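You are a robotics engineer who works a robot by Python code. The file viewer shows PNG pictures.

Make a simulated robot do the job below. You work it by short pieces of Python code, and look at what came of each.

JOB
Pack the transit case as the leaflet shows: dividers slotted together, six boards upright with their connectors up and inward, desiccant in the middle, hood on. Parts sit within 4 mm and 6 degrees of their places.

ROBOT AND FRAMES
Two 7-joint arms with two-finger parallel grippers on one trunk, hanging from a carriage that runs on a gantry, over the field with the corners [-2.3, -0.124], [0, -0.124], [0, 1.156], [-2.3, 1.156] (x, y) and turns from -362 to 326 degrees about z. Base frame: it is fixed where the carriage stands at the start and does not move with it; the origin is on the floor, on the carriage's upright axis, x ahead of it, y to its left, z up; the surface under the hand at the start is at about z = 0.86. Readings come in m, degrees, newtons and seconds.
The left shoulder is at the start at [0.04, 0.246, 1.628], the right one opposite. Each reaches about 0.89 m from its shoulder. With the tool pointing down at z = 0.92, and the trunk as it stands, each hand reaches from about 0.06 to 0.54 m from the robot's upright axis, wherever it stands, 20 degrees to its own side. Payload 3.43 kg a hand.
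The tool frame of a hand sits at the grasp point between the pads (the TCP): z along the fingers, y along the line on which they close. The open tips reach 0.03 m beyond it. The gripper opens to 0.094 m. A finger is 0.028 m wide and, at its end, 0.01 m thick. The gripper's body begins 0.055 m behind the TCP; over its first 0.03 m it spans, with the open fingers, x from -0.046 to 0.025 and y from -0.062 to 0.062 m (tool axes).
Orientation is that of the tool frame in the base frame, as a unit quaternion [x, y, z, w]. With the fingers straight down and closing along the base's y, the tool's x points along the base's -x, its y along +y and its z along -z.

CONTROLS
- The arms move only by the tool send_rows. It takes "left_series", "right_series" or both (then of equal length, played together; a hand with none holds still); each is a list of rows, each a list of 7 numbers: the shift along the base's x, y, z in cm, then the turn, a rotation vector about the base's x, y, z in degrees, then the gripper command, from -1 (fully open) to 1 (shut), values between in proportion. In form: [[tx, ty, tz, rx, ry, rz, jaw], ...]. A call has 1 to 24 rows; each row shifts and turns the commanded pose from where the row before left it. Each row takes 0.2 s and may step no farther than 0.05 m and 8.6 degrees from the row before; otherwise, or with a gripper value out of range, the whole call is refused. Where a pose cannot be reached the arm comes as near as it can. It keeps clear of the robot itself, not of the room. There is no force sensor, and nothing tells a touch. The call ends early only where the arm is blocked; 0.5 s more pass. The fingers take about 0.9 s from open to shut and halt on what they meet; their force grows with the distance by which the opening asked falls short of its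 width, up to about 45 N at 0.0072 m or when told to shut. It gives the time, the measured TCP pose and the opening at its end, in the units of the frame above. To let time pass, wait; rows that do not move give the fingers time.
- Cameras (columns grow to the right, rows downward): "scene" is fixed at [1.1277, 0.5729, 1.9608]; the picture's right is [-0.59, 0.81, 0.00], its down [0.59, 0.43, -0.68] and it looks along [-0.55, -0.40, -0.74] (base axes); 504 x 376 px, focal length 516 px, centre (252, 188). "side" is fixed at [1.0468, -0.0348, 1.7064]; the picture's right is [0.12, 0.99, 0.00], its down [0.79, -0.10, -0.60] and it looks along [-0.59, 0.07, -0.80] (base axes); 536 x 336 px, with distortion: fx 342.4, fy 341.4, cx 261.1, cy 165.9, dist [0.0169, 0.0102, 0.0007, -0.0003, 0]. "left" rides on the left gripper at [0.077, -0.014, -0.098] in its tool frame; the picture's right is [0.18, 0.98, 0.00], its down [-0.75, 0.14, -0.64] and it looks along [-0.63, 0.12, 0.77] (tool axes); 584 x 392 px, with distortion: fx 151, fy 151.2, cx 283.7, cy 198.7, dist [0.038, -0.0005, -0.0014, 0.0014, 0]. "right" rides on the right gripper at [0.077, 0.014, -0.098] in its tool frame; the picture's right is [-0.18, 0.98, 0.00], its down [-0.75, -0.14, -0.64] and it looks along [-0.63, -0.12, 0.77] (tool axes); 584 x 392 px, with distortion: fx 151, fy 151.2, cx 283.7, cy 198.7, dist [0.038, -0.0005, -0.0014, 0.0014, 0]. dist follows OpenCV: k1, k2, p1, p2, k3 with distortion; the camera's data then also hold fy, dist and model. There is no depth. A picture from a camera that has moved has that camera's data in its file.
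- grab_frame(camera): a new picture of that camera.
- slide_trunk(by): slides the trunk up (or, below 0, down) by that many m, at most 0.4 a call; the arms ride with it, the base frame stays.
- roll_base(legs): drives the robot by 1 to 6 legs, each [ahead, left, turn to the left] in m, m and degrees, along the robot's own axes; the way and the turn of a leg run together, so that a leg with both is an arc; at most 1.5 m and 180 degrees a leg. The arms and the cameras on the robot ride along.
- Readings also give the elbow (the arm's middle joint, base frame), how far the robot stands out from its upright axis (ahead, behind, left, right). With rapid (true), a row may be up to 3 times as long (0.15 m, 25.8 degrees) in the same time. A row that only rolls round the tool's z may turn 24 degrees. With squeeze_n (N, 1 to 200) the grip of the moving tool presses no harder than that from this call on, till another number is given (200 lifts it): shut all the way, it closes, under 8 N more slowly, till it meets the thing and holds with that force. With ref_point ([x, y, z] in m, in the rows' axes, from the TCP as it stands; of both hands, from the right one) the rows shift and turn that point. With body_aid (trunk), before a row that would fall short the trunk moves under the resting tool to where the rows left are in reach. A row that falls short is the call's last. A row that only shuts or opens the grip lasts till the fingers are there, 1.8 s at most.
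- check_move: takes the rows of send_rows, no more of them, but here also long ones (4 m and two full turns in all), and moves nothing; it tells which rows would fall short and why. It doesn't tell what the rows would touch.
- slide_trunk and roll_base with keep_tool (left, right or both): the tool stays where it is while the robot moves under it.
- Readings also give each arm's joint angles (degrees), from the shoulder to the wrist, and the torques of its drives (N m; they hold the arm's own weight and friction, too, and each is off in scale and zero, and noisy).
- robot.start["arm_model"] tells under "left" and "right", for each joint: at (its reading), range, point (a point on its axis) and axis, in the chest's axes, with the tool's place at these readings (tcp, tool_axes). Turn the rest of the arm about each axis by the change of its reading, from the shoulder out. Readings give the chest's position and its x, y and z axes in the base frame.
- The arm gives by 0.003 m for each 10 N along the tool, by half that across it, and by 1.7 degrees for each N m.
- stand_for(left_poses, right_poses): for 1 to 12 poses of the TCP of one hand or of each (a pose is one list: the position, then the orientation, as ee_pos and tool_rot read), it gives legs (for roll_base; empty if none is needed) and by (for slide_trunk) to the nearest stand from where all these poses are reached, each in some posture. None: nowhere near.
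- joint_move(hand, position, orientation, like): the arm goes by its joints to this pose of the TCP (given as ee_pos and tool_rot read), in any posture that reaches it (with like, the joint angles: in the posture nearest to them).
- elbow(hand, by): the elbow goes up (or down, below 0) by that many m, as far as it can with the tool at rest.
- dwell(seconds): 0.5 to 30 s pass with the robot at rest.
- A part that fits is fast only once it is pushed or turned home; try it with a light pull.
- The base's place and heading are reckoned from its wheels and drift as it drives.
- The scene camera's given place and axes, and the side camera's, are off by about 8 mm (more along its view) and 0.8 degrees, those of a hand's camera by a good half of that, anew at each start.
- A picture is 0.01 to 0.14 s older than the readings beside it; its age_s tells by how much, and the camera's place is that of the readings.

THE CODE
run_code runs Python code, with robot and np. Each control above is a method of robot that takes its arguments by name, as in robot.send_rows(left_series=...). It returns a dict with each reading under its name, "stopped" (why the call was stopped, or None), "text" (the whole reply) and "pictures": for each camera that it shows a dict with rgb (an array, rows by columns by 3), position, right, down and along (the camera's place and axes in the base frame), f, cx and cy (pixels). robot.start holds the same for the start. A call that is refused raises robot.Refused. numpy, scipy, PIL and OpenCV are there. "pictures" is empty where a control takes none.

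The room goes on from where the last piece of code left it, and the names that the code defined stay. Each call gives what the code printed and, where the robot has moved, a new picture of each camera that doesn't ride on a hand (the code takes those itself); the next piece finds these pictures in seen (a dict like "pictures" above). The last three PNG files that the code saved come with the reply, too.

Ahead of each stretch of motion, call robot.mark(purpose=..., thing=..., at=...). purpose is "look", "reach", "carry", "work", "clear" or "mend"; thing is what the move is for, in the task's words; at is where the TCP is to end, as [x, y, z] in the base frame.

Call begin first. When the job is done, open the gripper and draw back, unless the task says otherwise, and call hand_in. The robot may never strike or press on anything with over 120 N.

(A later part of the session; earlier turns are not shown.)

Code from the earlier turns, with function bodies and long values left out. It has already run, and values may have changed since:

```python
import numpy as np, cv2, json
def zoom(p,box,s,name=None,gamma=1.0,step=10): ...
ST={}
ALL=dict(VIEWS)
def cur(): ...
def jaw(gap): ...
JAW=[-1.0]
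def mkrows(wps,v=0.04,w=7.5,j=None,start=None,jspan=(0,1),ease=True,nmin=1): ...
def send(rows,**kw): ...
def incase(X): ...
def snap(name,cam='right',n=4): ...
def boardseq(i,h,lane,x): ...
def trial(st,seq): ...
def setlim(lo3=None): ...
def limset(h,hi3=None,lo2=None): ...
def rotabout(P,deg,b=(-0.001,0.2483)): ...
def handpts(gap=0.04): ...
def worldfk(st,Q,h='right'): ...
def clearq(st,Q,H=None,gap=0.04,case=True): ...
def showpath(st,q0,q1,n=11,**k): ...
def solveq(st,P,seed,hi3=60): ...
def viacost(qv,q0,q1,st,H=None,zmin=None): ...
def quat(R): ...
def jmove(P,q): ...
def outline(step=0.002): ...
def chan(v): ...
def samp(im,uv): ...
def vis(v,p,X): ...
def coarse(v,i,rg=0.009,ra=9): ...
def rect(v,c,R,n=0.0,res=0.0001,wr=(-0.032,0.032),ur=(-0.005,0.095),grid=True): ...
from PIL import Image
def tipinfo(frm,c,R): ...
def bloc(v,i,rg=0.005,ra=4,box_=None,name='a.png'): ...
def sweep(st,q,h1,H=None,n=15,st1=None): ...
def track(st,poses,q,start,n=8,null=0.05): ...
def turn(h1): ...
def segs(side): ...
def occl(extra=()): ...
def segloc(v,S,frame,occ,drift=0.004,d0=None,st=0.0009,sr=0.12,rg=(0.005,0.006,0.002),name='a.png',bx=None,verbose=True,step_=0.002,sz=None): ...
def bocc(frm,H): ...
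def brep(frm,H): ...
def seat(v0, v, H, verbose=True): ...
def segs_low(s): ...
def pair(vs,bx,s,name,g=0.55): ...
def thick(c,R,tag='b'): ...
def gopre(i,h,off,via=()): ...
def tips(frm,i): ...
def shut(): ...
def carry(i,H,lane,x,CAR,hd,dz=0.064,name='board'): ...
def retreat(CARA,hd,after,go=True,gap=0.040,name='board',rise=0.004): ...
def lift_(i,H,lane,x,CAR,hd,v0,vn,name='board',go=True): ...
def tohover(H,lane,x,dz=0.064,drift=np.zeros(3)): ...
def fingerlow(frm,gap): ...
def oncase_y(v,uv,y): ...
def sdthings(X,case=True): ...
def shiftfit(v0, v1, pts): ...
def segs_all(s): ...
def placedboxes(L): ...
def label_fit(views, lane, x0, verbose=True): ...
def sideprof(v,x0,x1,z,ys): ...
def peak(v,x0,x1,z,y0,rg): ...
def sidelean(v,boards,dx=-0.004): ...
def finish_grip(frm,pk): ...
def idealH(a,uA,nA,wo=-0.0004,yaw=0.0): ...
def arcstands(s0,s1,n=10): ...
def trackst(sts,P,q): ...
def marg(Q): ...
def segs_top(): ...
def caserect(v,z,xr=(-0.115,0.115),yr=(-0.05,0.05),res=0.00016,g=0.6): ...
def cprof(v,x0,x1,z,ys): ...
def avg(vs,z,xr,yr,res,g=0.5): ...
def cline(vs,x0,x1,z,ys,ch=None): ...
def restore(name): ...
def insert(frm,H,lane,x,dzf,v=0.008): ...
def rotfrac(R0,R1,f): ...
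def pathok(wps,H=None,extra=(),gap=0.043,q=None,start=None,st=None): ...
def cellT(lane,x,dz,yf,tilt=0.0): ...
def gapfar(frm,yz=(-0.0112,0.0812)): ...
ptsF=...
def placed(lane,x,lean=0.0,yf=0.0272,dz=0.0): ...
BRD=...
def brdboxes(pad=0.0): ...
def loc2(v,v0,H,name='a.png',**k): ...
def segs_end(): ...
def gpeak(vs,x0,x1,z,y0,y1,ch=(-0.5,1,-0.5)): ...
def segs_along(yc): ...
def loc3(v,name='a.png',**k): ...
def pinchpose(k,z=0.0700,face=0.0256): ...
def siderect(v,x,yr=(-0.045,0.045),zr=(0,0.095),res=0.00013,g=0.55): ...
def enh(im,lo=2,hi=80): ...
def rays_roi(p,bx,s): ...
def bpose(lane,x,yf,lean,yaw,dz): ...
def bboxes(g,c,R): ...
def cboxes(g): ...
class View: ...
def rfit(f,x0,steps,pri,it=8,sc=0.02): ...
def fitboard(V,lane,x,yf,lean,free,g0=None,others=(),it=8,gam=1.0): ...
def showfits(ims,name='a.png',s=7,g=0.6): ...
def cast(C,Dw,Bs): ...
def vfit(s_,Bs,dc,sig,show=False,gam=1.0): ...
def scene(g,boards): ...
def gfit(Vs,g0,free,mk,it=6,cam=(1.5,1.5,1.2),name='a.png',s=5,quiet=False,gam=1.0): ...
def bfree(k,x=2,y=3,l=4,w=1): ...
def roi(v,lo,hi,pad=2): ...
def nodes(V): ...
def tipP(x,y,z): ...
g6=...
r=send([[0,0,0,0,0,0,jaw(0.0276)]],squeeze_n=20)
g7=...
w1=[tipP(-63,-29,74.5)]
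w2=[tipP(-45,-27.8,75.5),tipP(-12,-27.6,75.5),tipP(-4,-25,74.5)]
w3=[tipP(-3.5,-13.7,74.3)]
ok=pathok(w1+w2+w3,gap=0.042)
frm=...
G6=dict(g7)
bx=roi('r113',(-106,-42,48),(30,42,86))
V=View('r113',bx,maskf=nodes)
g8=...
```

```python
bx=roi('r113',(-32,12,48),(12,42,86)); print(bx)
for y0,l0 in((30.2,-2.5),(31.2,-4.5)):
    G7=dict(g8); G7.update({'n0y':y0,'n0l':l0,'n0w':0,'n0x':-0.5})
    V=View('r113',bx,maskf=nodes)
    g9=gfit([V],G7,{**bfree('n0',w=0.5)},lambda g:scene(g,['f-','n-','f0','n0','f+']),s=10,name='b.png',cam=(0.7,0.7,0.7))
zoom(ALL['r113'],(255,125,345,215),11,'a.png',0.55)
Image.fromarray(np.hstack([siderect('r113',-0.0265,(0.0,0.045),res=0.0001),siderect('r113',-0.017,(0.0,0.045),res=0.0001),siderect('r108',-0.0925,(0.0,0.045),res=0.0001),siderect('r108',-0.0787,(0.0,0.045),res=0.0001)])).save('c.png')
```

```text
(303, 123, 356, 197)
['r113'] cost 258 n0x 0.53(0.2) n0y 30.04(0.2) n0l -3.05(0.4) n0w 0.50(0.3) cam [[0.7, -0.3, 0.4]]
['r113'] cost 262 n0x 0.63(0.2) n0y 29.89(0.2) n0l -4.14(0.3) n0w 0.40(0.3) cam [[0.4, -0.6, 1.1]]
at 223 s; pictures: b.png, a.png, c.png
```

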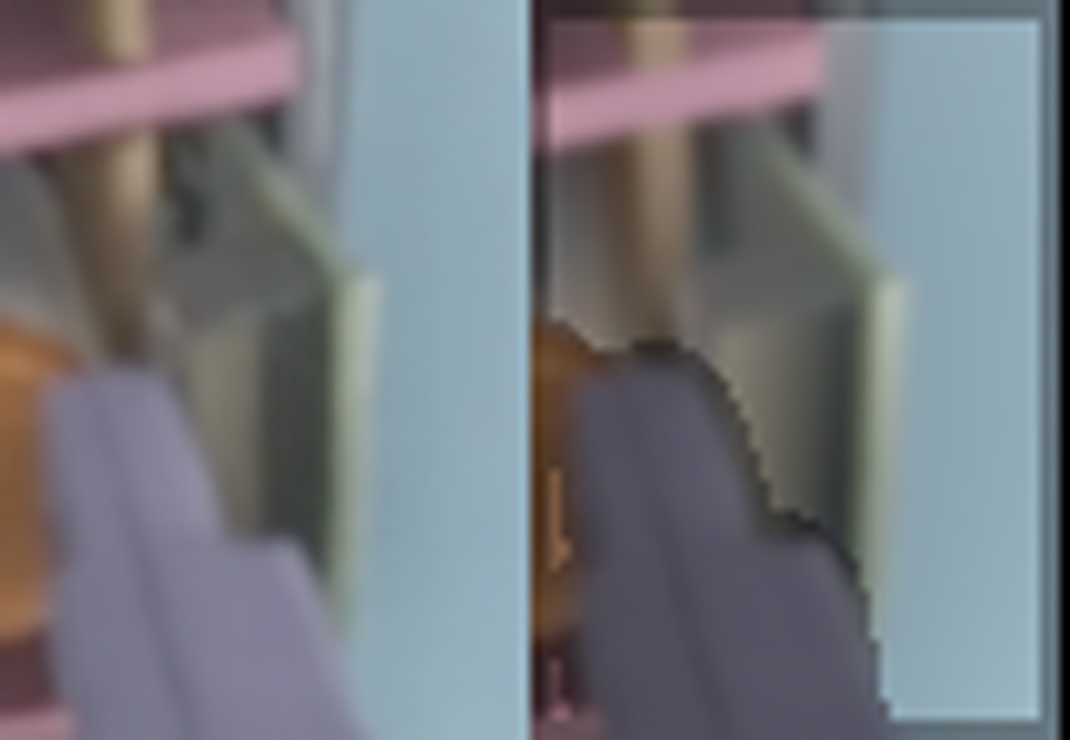

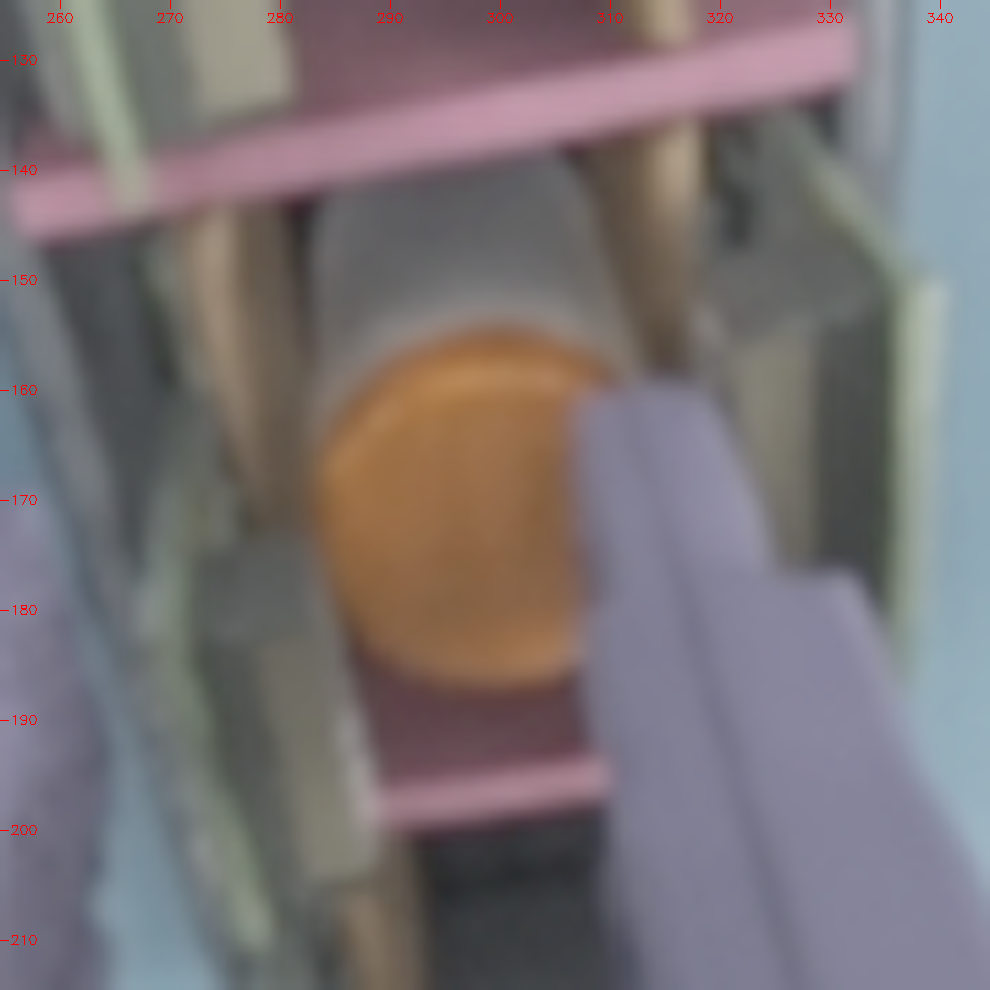

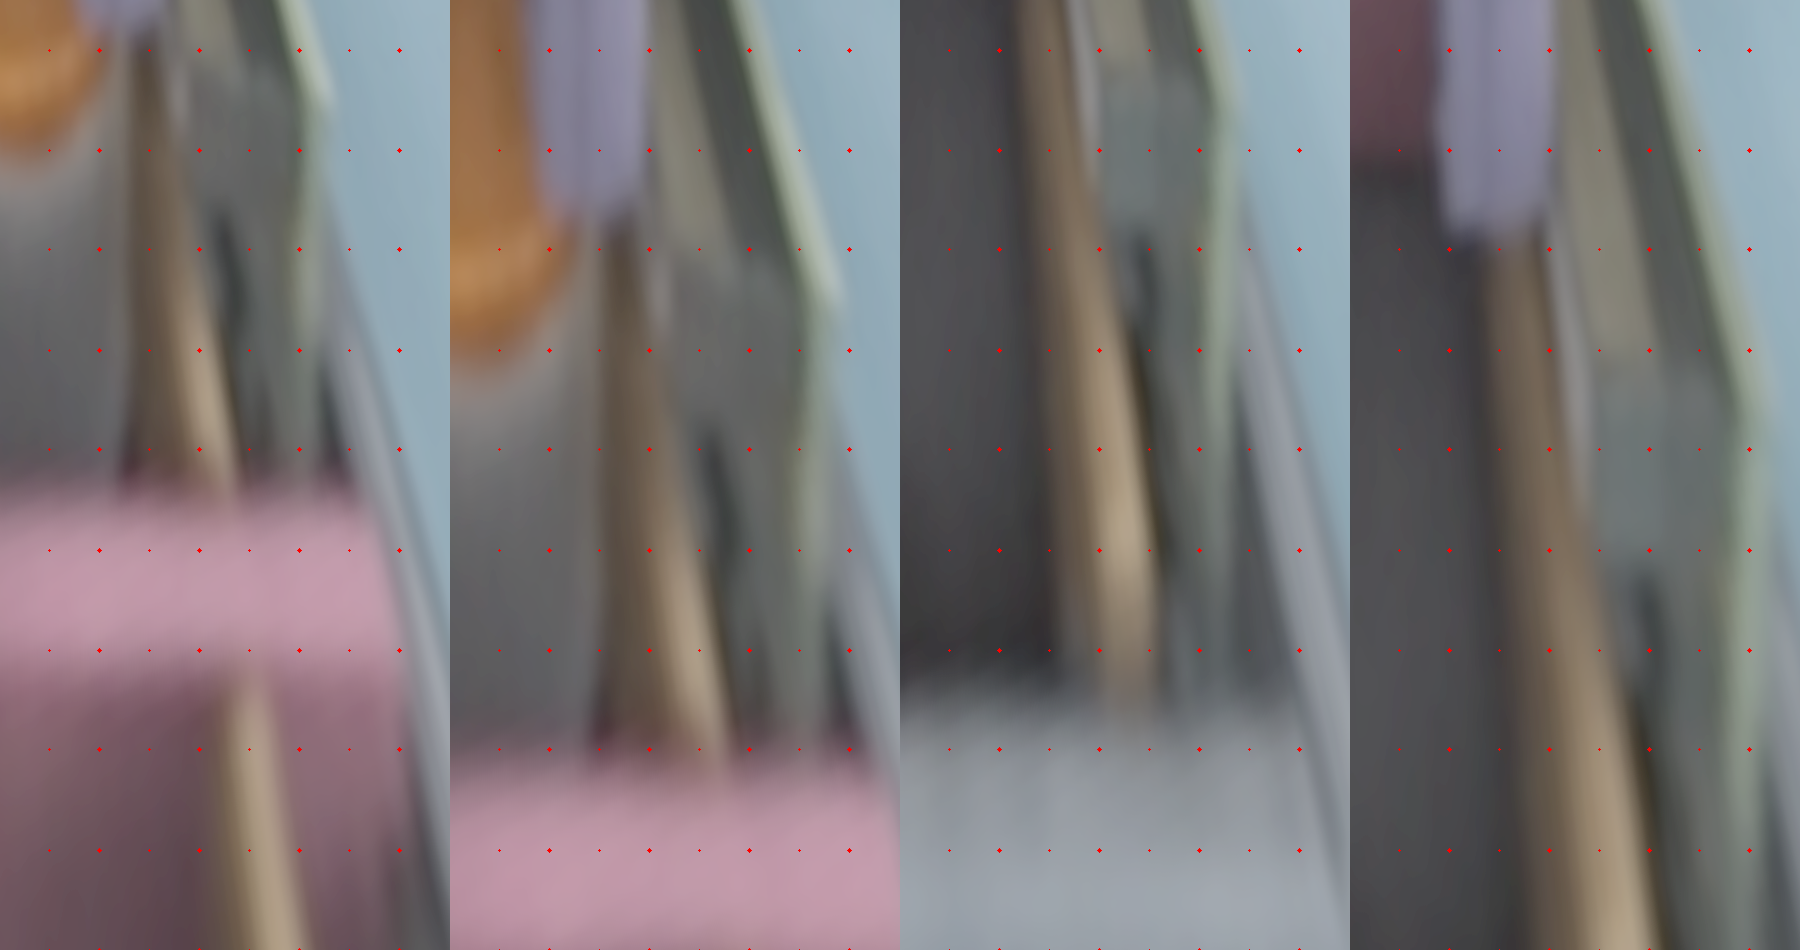

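```python
robot.mark(purpose='mend',thing='board 4',at=cur()[0].round(4).tolist())
r=send([[0,0,0,0,0,0,jaw(0.0462)]],squeeze_n=20); print(ST['right_finger_gap'],r['t'])
BRD['f-']=(-1,-0.067,6.2,0.0274); BRD['n-']=(1,-0.0664,6.2,0.0274); BRD['n0']=(1,0.0005,-5.5,0.0246)
frm=loc3('r114',name=None); snap('s79','scene'); print(shiftfit('s67','s79',ptsF),shiftfit('s78','s79',ptsF))
bx=roi('r114',(-32,12,48),(12,42,86))
for y0,l0 in((31.2,-4.5),(32.2,-6.5)):
    G7=dict(g9); G7.update({'n0y':y0,'n0l':l0,'n0w':0,'n0x':0.5})
    V=View('r114',bx,maskf=nodes)
    g10=gfit([V],G7,{**bfree('n0',w=0.5)},lambda g:scene(g,['f-','n-','f0','n0','f+']),s=10,name=None,cam=(0.7,0.7,0.7))
pair(['r113','r114'],(255,125,345,215),9,'a.png',0.55)
Image.fromarray(np.hstack([siderect('r113',-0.0257,(0.0,0.045),res=0.0001),siderect('r114',-0.0257,(0.0,0.045),res=0.0001)])).save('c.png')
```

```text
0.0457 223.2
r114 dv [ 2.9  1.  -1.8] [ 0.04 -0.02  0.15] sd [0.3 0.3 0.3] good 132/201 res [('in-1', -0.5), ('div-1', -0.6), ('in-1', -0.3), ('div-1', 0.7), ('div+1', -0.1), ('in+1', 1.4), ('div+1', -0.4), ('ct', 0.1), ('ct', -0.1), ('ce-1', 0.3), ('ce+1', 0.4), ('ct', 0.2), ('ct', -0.6), ('endin', 0.1)]
tip centre (case mm) [ -3.7 -12.7  73.7] rot [-0.01  0.31  0.1 ]
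[-0.     -0.0002  0.1248] [-0.     -0.      0.0111]
['r114'] cost 235 n0x 0.74(0.2) n0y 30.36(0.2) n0l -4.26(0.4) n0w -0.11(0.3) cam [[0.6, -0.6, 0.4]]
['r114'] cost 248 n0x 0.51(0.2) n0y 30.85(0.2) n0l -6.18(0.4) n0w 0.36(0.3) cam [[0.6, -0.6, 0.4]]
at 223 s; pictures: scene, side, a.png, c.png
```

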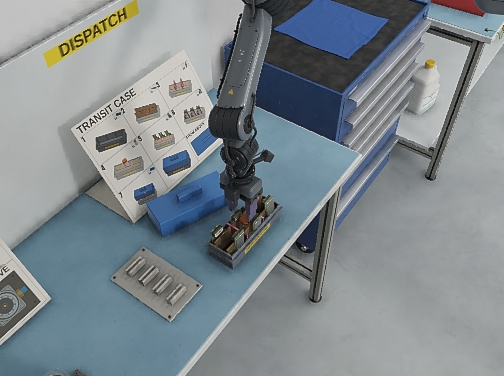

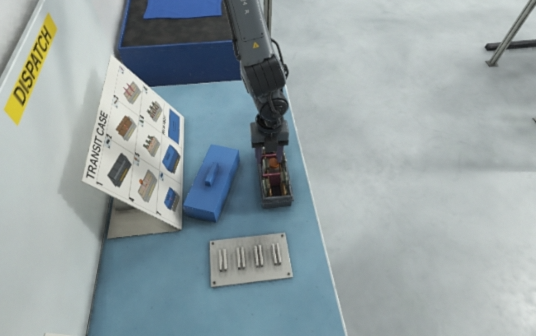

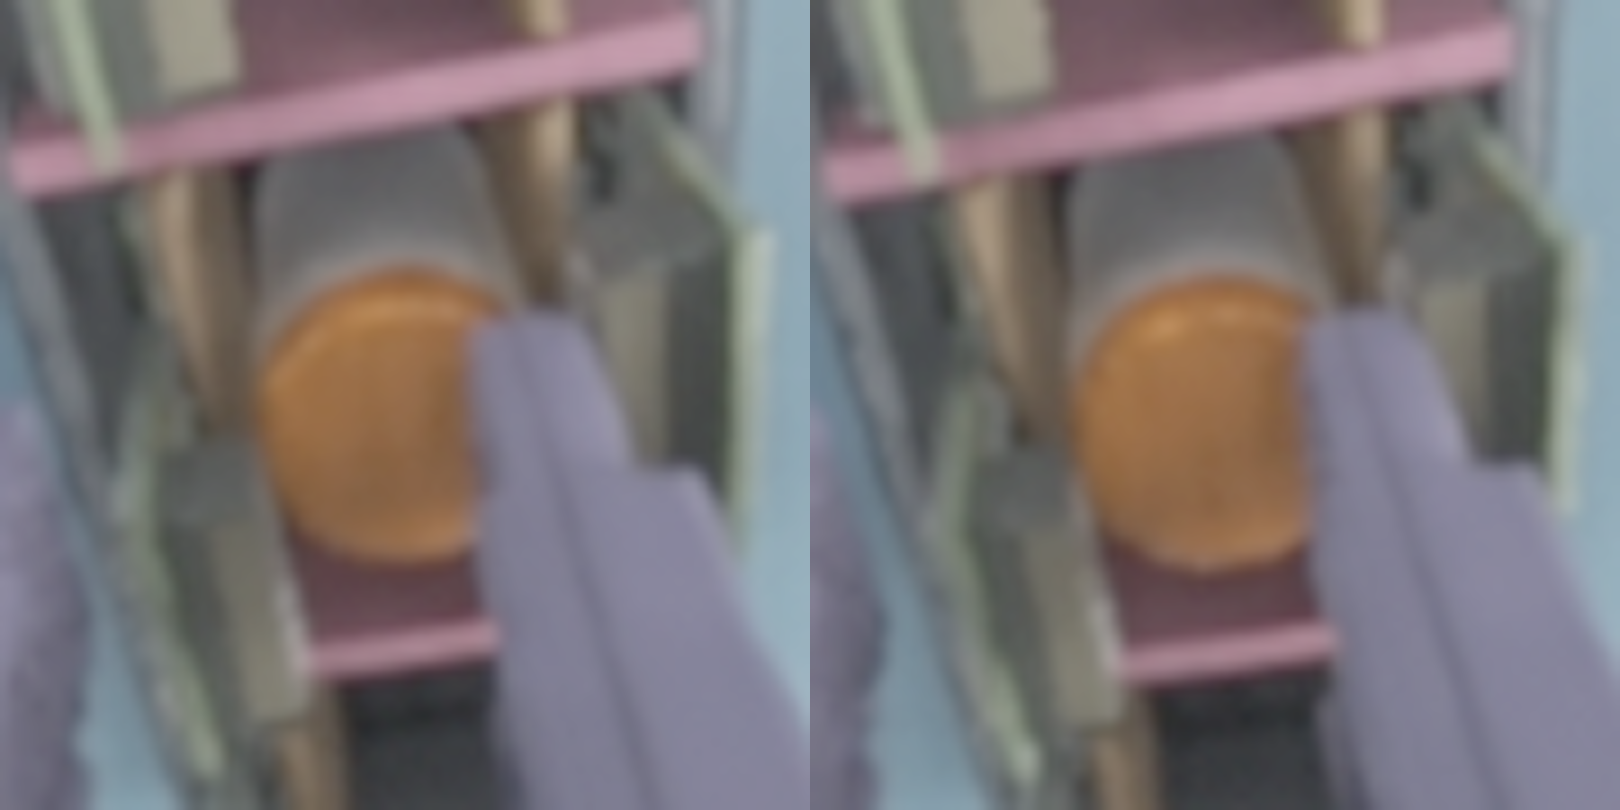

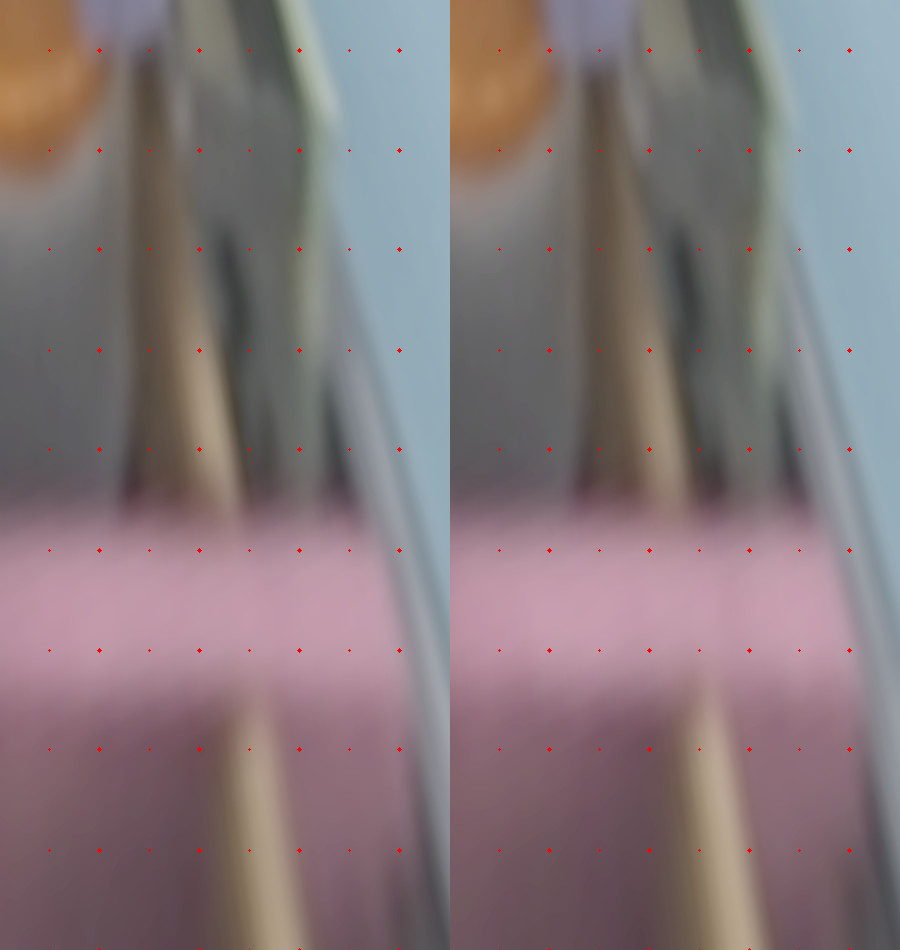

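```python
r=send([[0,0,0,0,0,0,jaw(0.0493)]],squeeze_n=20); print(ST['right_finger_gap'],r['t'])
frm=loc3('r115',name=None); snap('s80','scene'); print(shiftfit('s67','s80',ptsF),shiftfit('s78','s80',ptsF))
bx=roi('r115',(-32,12,48),(12,42,86))
for y0,l0 in((31.2,-4.5),(32.2,-6.5)):
    G7=dict(g9); G7.update({'n0y':y0,'n0l':l0,'n0w':0,'n0x':0.5})
    V=View('r115',bx,maskf=nodes)
    g10=gfit([V],G7,{**bfree('n0',w=0.5)},lambda g:scene(g,['f-','n-','f0','n0','f+']),s=10,name=None,cam=(0.7,0.7,0.7))
pair(['r113','r115'],(255,125,345,215),9,'a.png',0.55)
Image.fromarray(np.hstack([siderect(v,-0.0257,(0.0,0.045),res=0.0001) for v in ['r113','r114','r115']])).save('c.png')
```

```text
0.0495 223.6
r115 dv [ 2.9  1.  -1.7] [ 0.04 -0.03  0.12] sd [0.3 0.3 0.3] good 135/203 res [('in-1', -0.2), ('div-1', -0.2), ('in-1', -0.1), ('div-1', 0.7), ('div+1', -0.1), ('div+1', -0.4), ('ct', 0.0), ('ct', -0.1), ('ce-1', 0.3), ('ce+1', 0.7), ('ct', 0.1), ('ct', -0.6), ('endin', 0.1)]
tip centre (case mm) [ -3.7 -13.   73.8] rot [-0.03  0.3   0.06]
[-0.0001 -0.      0.066 ] [-0.0001  0.0001 -0.0408]
['r115'] cost 267 n0x 0.69(0.2) n0y 30.12(0.1) n0l -3.03(0.4) n0w -0.04(0.3) cam [[0.6, -0.8, 0.2]]
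['r115'] cost 253 n0x 0.74(0.2) n0y 31.41(0.2) n0l -5.98(0.5) n0w -0.25(0.3) cam [[0.7, -0.7, -0.1]]
at 224 s; pictures: scene, side, a.png, c.png
```

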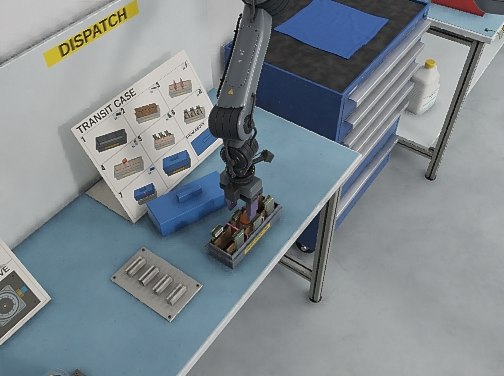

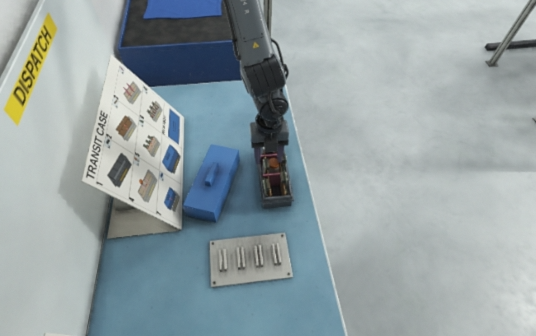

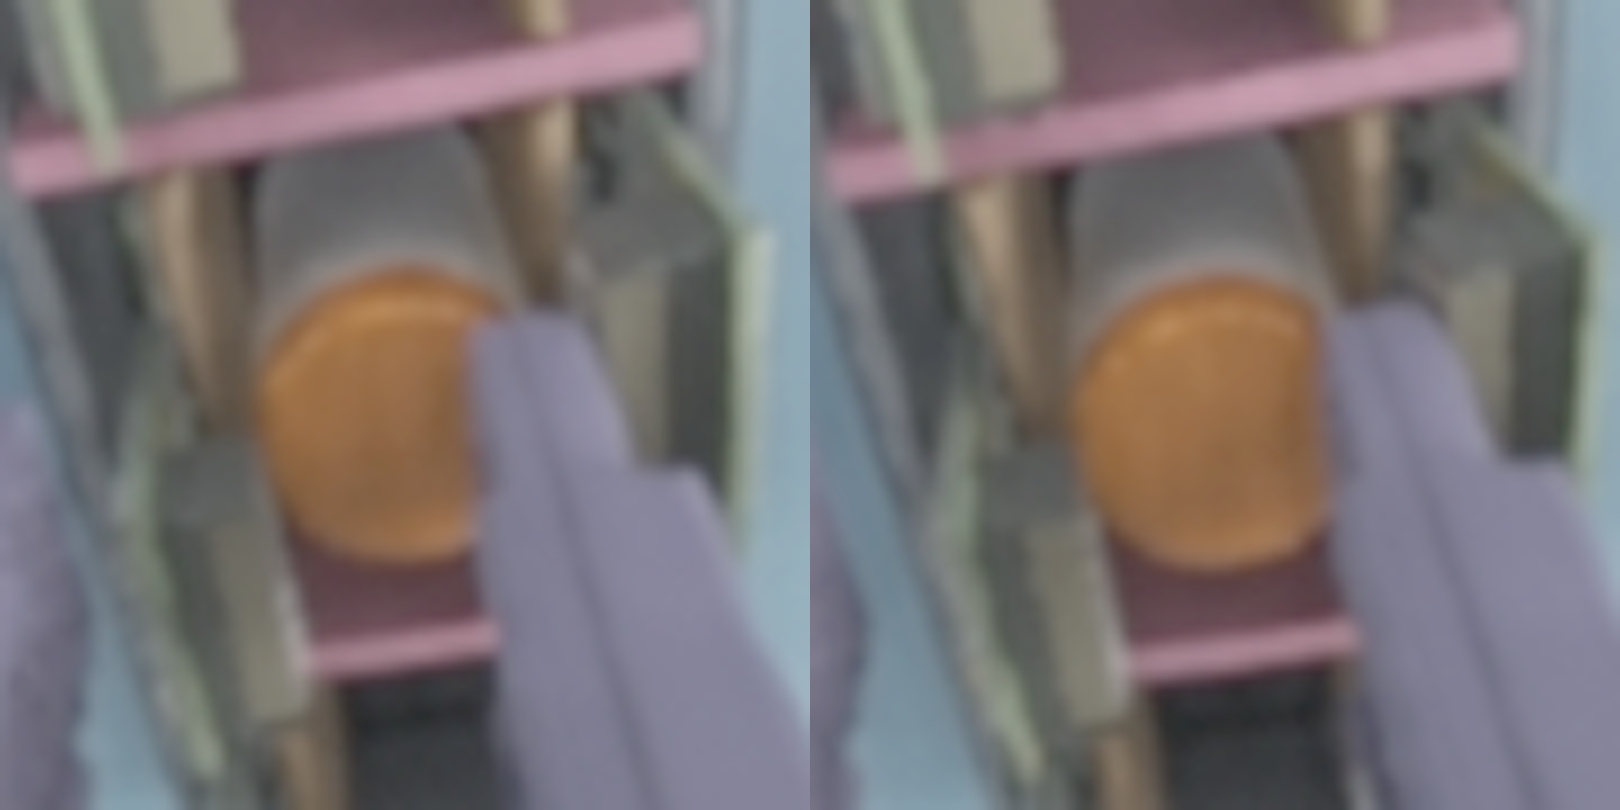

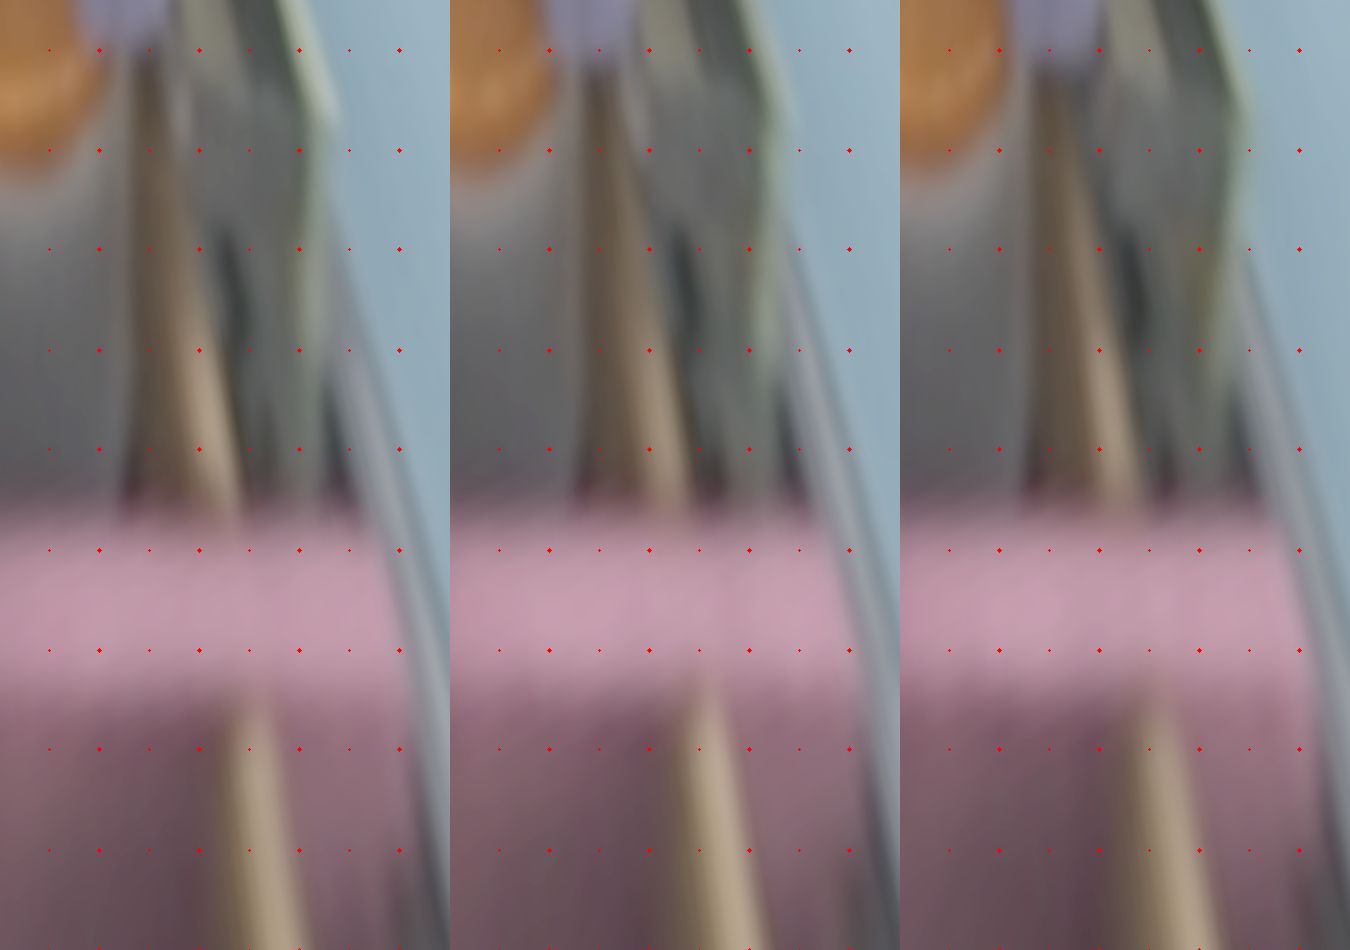

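```python
frm=(frm[0]+np.array([0.6,-0.7,0.1])/1000*0.6,frm[1])
w1=[tipP(-5,-24,75),tipP(-16,-29.5,75.5),tipP(-30,-30,75.5),tipP(-46,-35.5,75),tipP(-60,-39,74.3)]
w3=[tipP(-63,-48.5,74)]
ok=pathok(w1+w3,gap=0.056)
if ok:
    robot.mark(purpose='mend',thing='board 2',at=w3[-1][0].round(4).tolist())
    rows=mkrows(w1,start=frm,v=0.011,j=jaw(0.056),jspan=(0.2,0.45)); j0=JAW[0]; JAW[0]=jaw(0.056)
    rows+=mkrows(w3,start=w1[-1],v=0.003,ease=False); JAW[0]=j0
    print(np.round(np.array(rows)*[10,10,10,1,1,1,1],2)[:,[0,1,2,6]].tolist())
    p0=cur()[0]; send(rows); print(np.round((cur()[0]-p0)*1000,1),np.round(np.array(rows)[:,:3].sum(0)*10,1),ST['right_finger_gap'])
    BRD['f-']=(-1,-0.067,-5.8,0.0245)
    frm=loc3('r116',name=None); snap('s81','scene'); snap('d81','side')
    yc=incase(frm[0]+0.03*frm[1][:,2])[1]*1000; print('inner face',yc+ST['right_finger_gap']*500, shiftfit('s67','s81',ptsF))
    bx=roi('r116',(-106,-42,48),(-42,-12,86))
    for y0,l0 in((30.5,-3.5),(31.8,-6)):
        G7=dict(g10); G7.update({'f-y':y0,'f-l':l0,'f-w':0})
        g11=gfit([View('r116',bx)],G7,{**bfree('f-',w=0.5),'dyB':2},lambda g:scene(g,['f-','n-','f0','n0']),s=10,name=None)
    zoom(ALL['r116'],(255,105,385,235),8,'a.png',0.55)
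    Image.fromarray(np.hstack([siderect(v,-0.0772,(-0.045,-0.01),res=0.0001) for v in ['r107','r112','r116']])).save('c.png')
```

```text
OK end q [ -3.  72. -49.  80. -36.  -9. 105.] marg [37, 37, 38, 38, 38, 39, 40, 40, 41, 42, 42, 43, 44, 45, 46, 47, 47, 47, 48] {'case': [-7, -9, -7, -6, -4, -3, -1, 0, 1, 2, 3, 4, 4, 5, 5, 5, 5, 5, 5, 6, 7, 8, 7, 6, 6, 5, 4, 4, 3, 3, 2, 0, -1, -3, -4, -6, -7], 'hood': [61, 58, 57, 55, 54, 53, 51, 50, 48, 47, 46, 44, 43, 42, 41, 40, 40, 39, 38, 36, 35, 33, 31, 30, 28, 27, 26, 24, 23, 22, 21, 20, 19, 18, 17, 16, 15]}
[[-0.46, -5.61, 0.61, -0.05], [-3.75, -7.31, 0.74, -0.08], [-10.01, -3.14, 0.28, -0.15], [-9.86, -0.22, 0.0, -0.19], [-9.45, -1.73, -0.12, -0.19], [-9.23, -3.68, -0.37, -0.19], [-9.46, -2.42, -0.44, -0.19], [-4.79, -1.03, -0.27, -0.19], [-0.77, -2.37, -0.08, -0.19], [-0.77, -2.37, -0.08, -0.19], [-0.77, -2.37, -0.07, -0.19], [-0.77, -2.37, -0.08, -0.19]]
[-59.6 -33.6   0.7] [-60.1 -34.6   0.1] 0.0558
r116 dv [ 2.8 -0.1 -1.6] [-0.02 -0.01  0.21] sd [0.4 0.4 0.4] good 74/87 res [('div-1', 0.3), ('in-1', -1.0), ('div-1', 0.6), ('in-1', -0.8), ('div-1', 0.8), ('in-1', -0.6), ('in+1', 0.5), ('ce-1', -0.8), ('endin', 0.1)]
tip centre (case mm) [-63.4 -49.1  74.2] rot [ 0.29 -0.11  0.07]
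inner face -21.194011752464593 [-0.0001 -0.      0.0647]
['r116'] cost 618 f-x -68.15(0.2) f-y 31.49(0.1) f-l -4.83(0.2) f-w 0.83(0.2) dyB 19.71(0.1) cam [[0.3, 0.1, -0.0]]
['r116'] cost 618 f-x -67.54(0.2) f-y 31.64(0.1) f-l -6.01(0.2) f-w 0.13(0.2) dyB 19.71(0.1) cam [[0.3, 0.1, -0.2]]
at 226 s; pictures: scene, side, a.png, c.png
```

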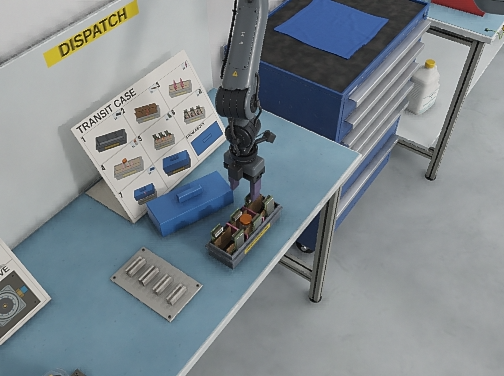

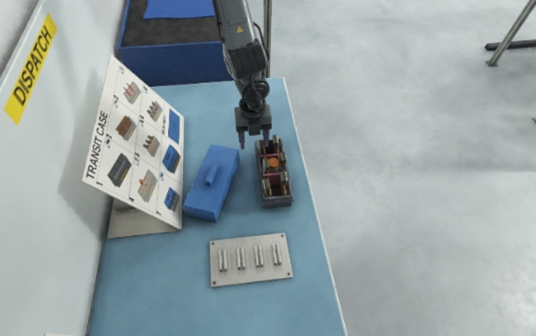

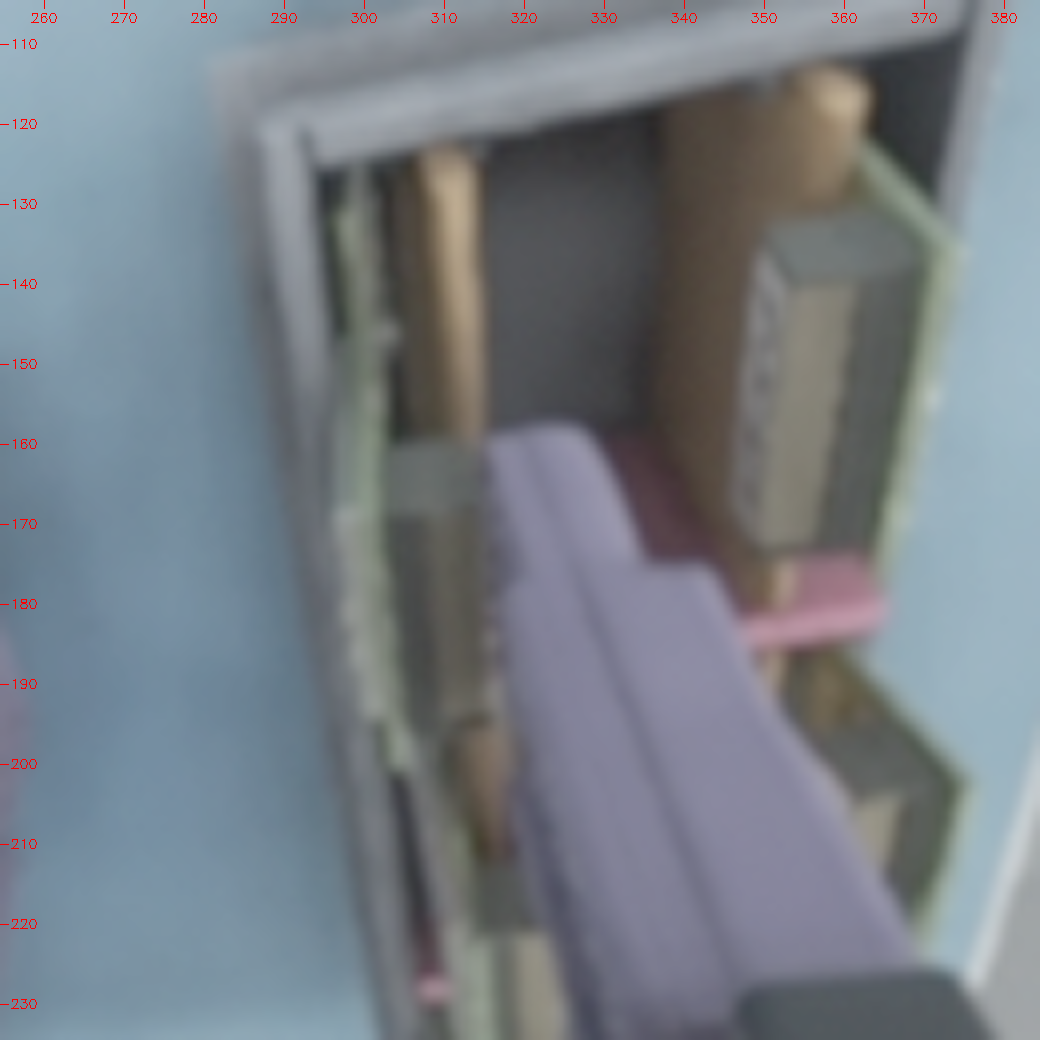

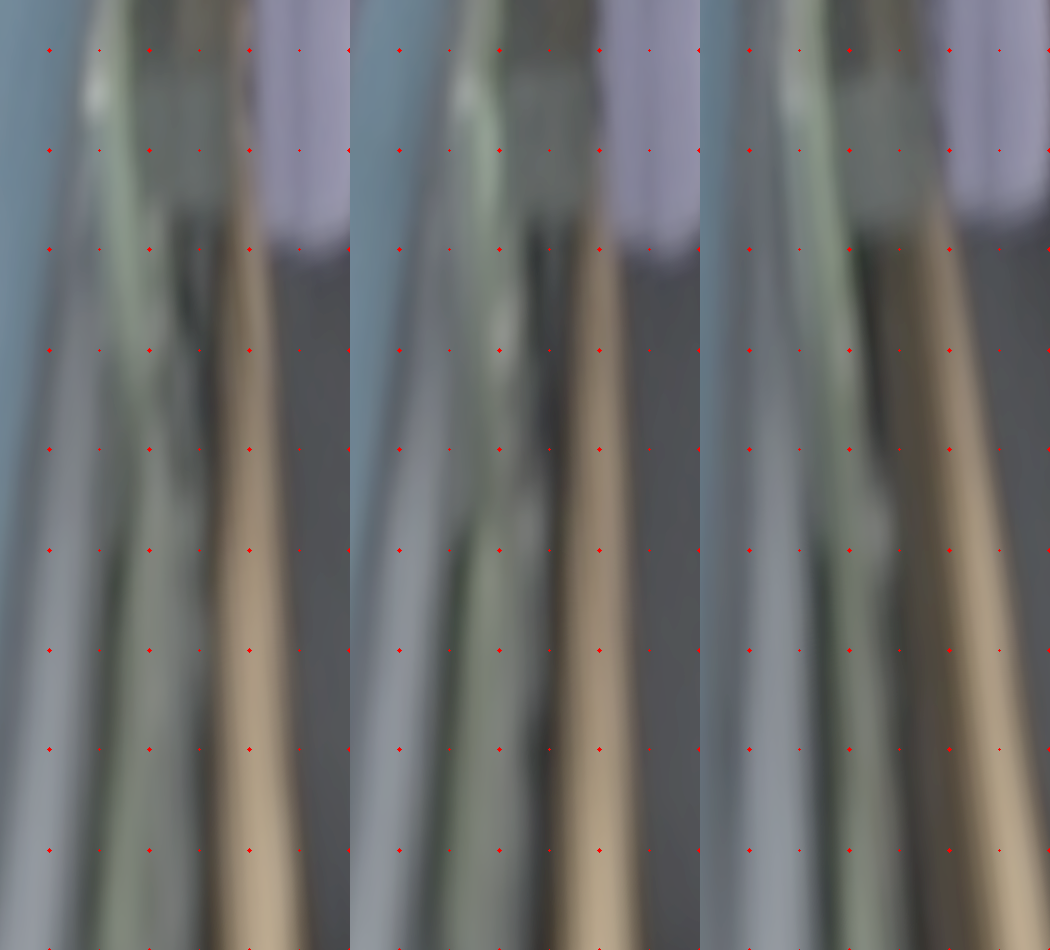

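```python
frm=(frm[0]+np.array([0.3,0.1,-0.1])/1000*0.6,frm[1])
w1=[tipP(-67,-28,74.3)]; w3=[tipP(-67.5,-17.3,74.3)]
robot.mark(purpose='mend',thing='board 5',at=w3[-1][0].round(4).tolist())
rows=mkrows(w1,start=frm,v=0.0075,ease=False)+mkrows(w3,start=w1[-1],v=0.003,ease=False)
p0=cur()[0]; send(rows); print(len(rows),np.round((cur()[0]-p0)*1000,1),np.round(np.array(rows)[:,:3].sum(0)*10,1),ST['right_finger_gap'])
BRD['n-']=(1,-0.0664,-5.8,0.0245)
frm=loc3('r117',name=None); snap('s82','scene'); snap('d82','side')
yc=incase(frm[0]+0.03*frm[1][:,2])[1]*1000; print('inner face',yc+ST['right_finger_gap']*500, shiftfit('s67','s82',ptsF))
bx=roi('r117',(-106,-42,48),(-45,42,86))
for y0,l0 in((30.5,-3.5),(31.8,-6)):
    G7=dict(g11); G7.update({'n-y':y0,'n-l':l0,'n-w':0})
    g12=gfit([View('r117',bx)],G7,{**bfree('n-',w=0.5),'f-y':2,'f-l':2,'dy':2,'dyB':2},lambda g:scene(g,['f-','n-','f0','n0']),s=8,name='a.png',it=4)
Image.fromarray(np.hstack([siderect(v,-0.0925,(0.01,0.045),res=0.0001) for v in ['r108','r117']]+[siderect('r115',-0.0257,(0.01,0.045),res=0.0001)])).save('c.png')
```

```text
7 [-2.5 31.8 -0.6] [-4.  31.9  0.1] 0.0556
r117 dv [ 1.4 -0.8 -1.4] [-0.04  0.05  0.18] sd [0.4 0.4 0.4] good 109/146 res [('div-1', 0.3), ('div-1', -0.3), ('in-1', -0.1), ('in+1', 0.0), ('div+1', 0.1), ('ct', 0.2), ('ct', -0.3), ('ct', 0.3), ('ct', -0.9), ('endin', 0.0)]
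tip centre (case mm) [-67.4 -17.8  74.5] rot [-0.43  0.14 -0.05]
inner face 9.963466984247585 [-0.0001 -0.      0.0403]
['r117'] cost 2049 n-x -65.72(0.1) n-y 31.59(0.1) n-l -5.67(0.3) n-w -0.27(0.2) f-y 31.39(0.1) f-l -5.02(0.3) dy 19.50(0.1) dyB 18.91(0.1) cam [[0.2, 0.8, 0.5]]
['r117'] cost 2056 n-x -65.76(0.1) n-y 31.86(0.1) n-l -6.55(0.3) n-w 0.14(0.3) f-y 31.48(0.1) f-l -4.82(0.3) dy 19.43(0.1) dyB 18.96(0.1) cam [[0.3, 0.8, 0.4]]
at 228 s; pictures: scene, side, c.png
```

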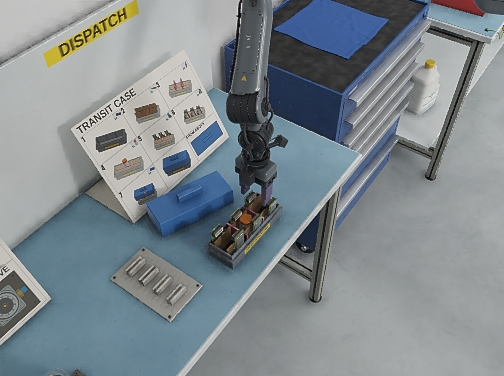

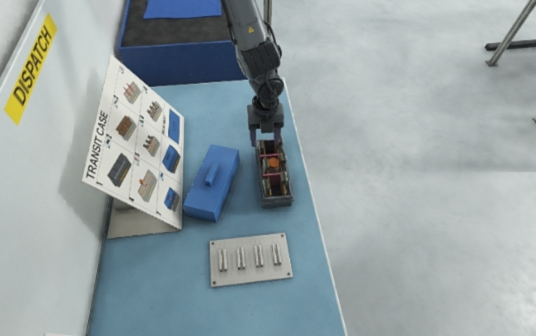

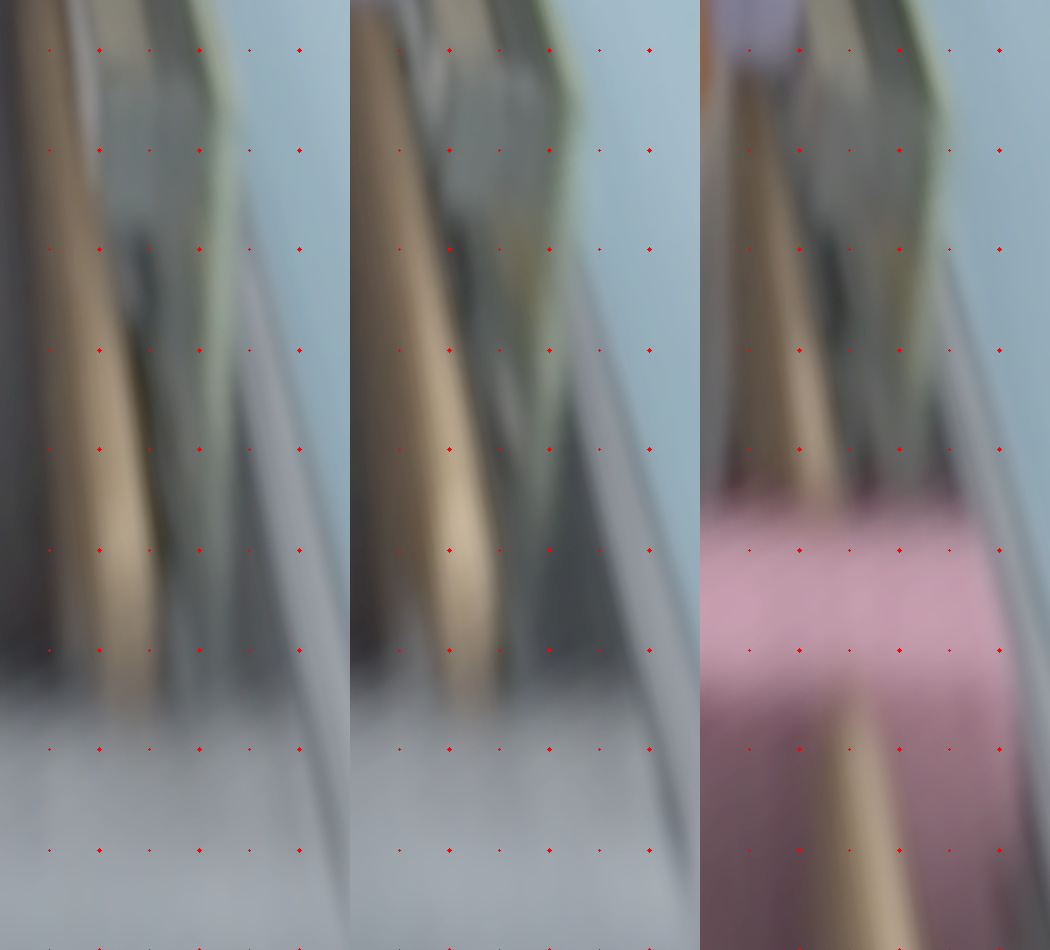

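```python
frm=(frm[0]+np.array([0.25,0.8,0.45])/1000*0.7,frm[1])
w1=[tipP(-67.3,-21,79),tipP(-67,-21,92),tipP(-67,-12,98)]
w2=[tipP(-67,-1,98),tipP(-67,0,91)]
w3=[tipP(-67,0,74.5)]
ok=pathok(w1+w2+w3,gap=0.088)
if ok:
    robot.mark(purpose='mend',thing='boards 2 and 5',at=w3[-1][0].round(4).tolist())
    rows=mkrows(w1+w2,start=frm,v=0.008); n=len(rows); z=74.8+np.cumsum(np.array(rows)[:,2])*10
    k=int(np.argmax(z>91))+1
    for i in range(k,n): rows[i][6]=jaw(0.088)
    print(np.round(np.array(rows)*[10,10,10,1,1,1,1],2)[:,[0,1,2,6]].tolist())
    p0=cur()[0]; send(rows); print(np.round((cur()[0]-p0)*1000,1),np.round(np.array(rows)[:,:3].sum(0)*10,1),ST['right_finger_gap'])
    frm=loc3('r118',name=None)
    bx=roi('r118',(-106,-42,48),(-30,42,86))
    g13=gfit([View('r118',bx)],g12,{'n-y':2,'n-l':2,'f-y':2,'f-l':2,'dy':2,'dyB':2},lambda g:scene(g,['f-','n-','f0','n0']),s=7,name='a.png',it=4)
```

```text
OK end q [ -2.  70. -48.  85. -39. -16. 108.] marg [46, 46, 46, 46, 46, 46, 46, 45, 45, 45, 45, 44, 44, 44, 44, 44, 44, 45, 45] {'case': [-4, -5, -5, -6, -7, -7, -8, -6, -4, -2, 1, 3, 5, 6, 7, 8, 9, 10, 11, 11, 12, 13, 14, 15, 16, 16, 15, 15, 14, 14, 14, 13, 13, 13, 13, 13, 13], 'hood': [28, 27, 27, 26, 26, 26, 26, 27, 29, 31, 33, 34, 36, 38, 39, 41, 43, 44, 46, 47, 48, 49, 51, 52, 53, 52, 52, 51, 50, 50, 49, 48, 46, 45, 43, 42, 41]}
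[[-0.18, -3.38, 2.78, -0.19], [0.1, -0.57, 7.72, -0.19], [0.19, 0.16, 7.5, -0.19], [0.05, 7.05, 4.95, -0.87], [0.07, 8.99, 0.26, -0.87], [0.04, 4.43, -1.8, -0.87], [0.0, 0.36, -5.2, -0.87]]
[ 0.1 17.5 16.9] [ 0.3 17.  16.2] 0.0876
r118 dv [ 1.3 -0.3 -1.8] [-0.01  0.08  0.03] sd [0.4 0.4 0.4] good 171/211 res [('div-1', -0.3), ('in-1', -0.4), ('div-1', 0.6), ('in-1', -0.7), ('div-1', 0.7), ('div+1', -0.1), ('div+1', -0.1), ('in+1', 0.5), ('div+1', -0.4), ('in+1', 0.5), ('ct', 0.3), ('ct', -0.4), ('ce+1', 0.1), ('ct', 0.3), ('ct', -1.0), ('endin', -0.0)]
tip centre (case mm) [-68.    0.7  90.2] rot [ 0.3   0.02 -0.14]
['r118'] cost 2711 n-y 31.98(0.1) n-l -7.05(0.3) f-y 31.47(0.1) f-l -4.63(0.2) dy 19.34(0.1) dyB 18.86(0.1) cam [[0.4, -0.4, 0.2]]
at 230 s; pictures: scene, side, a.png
```

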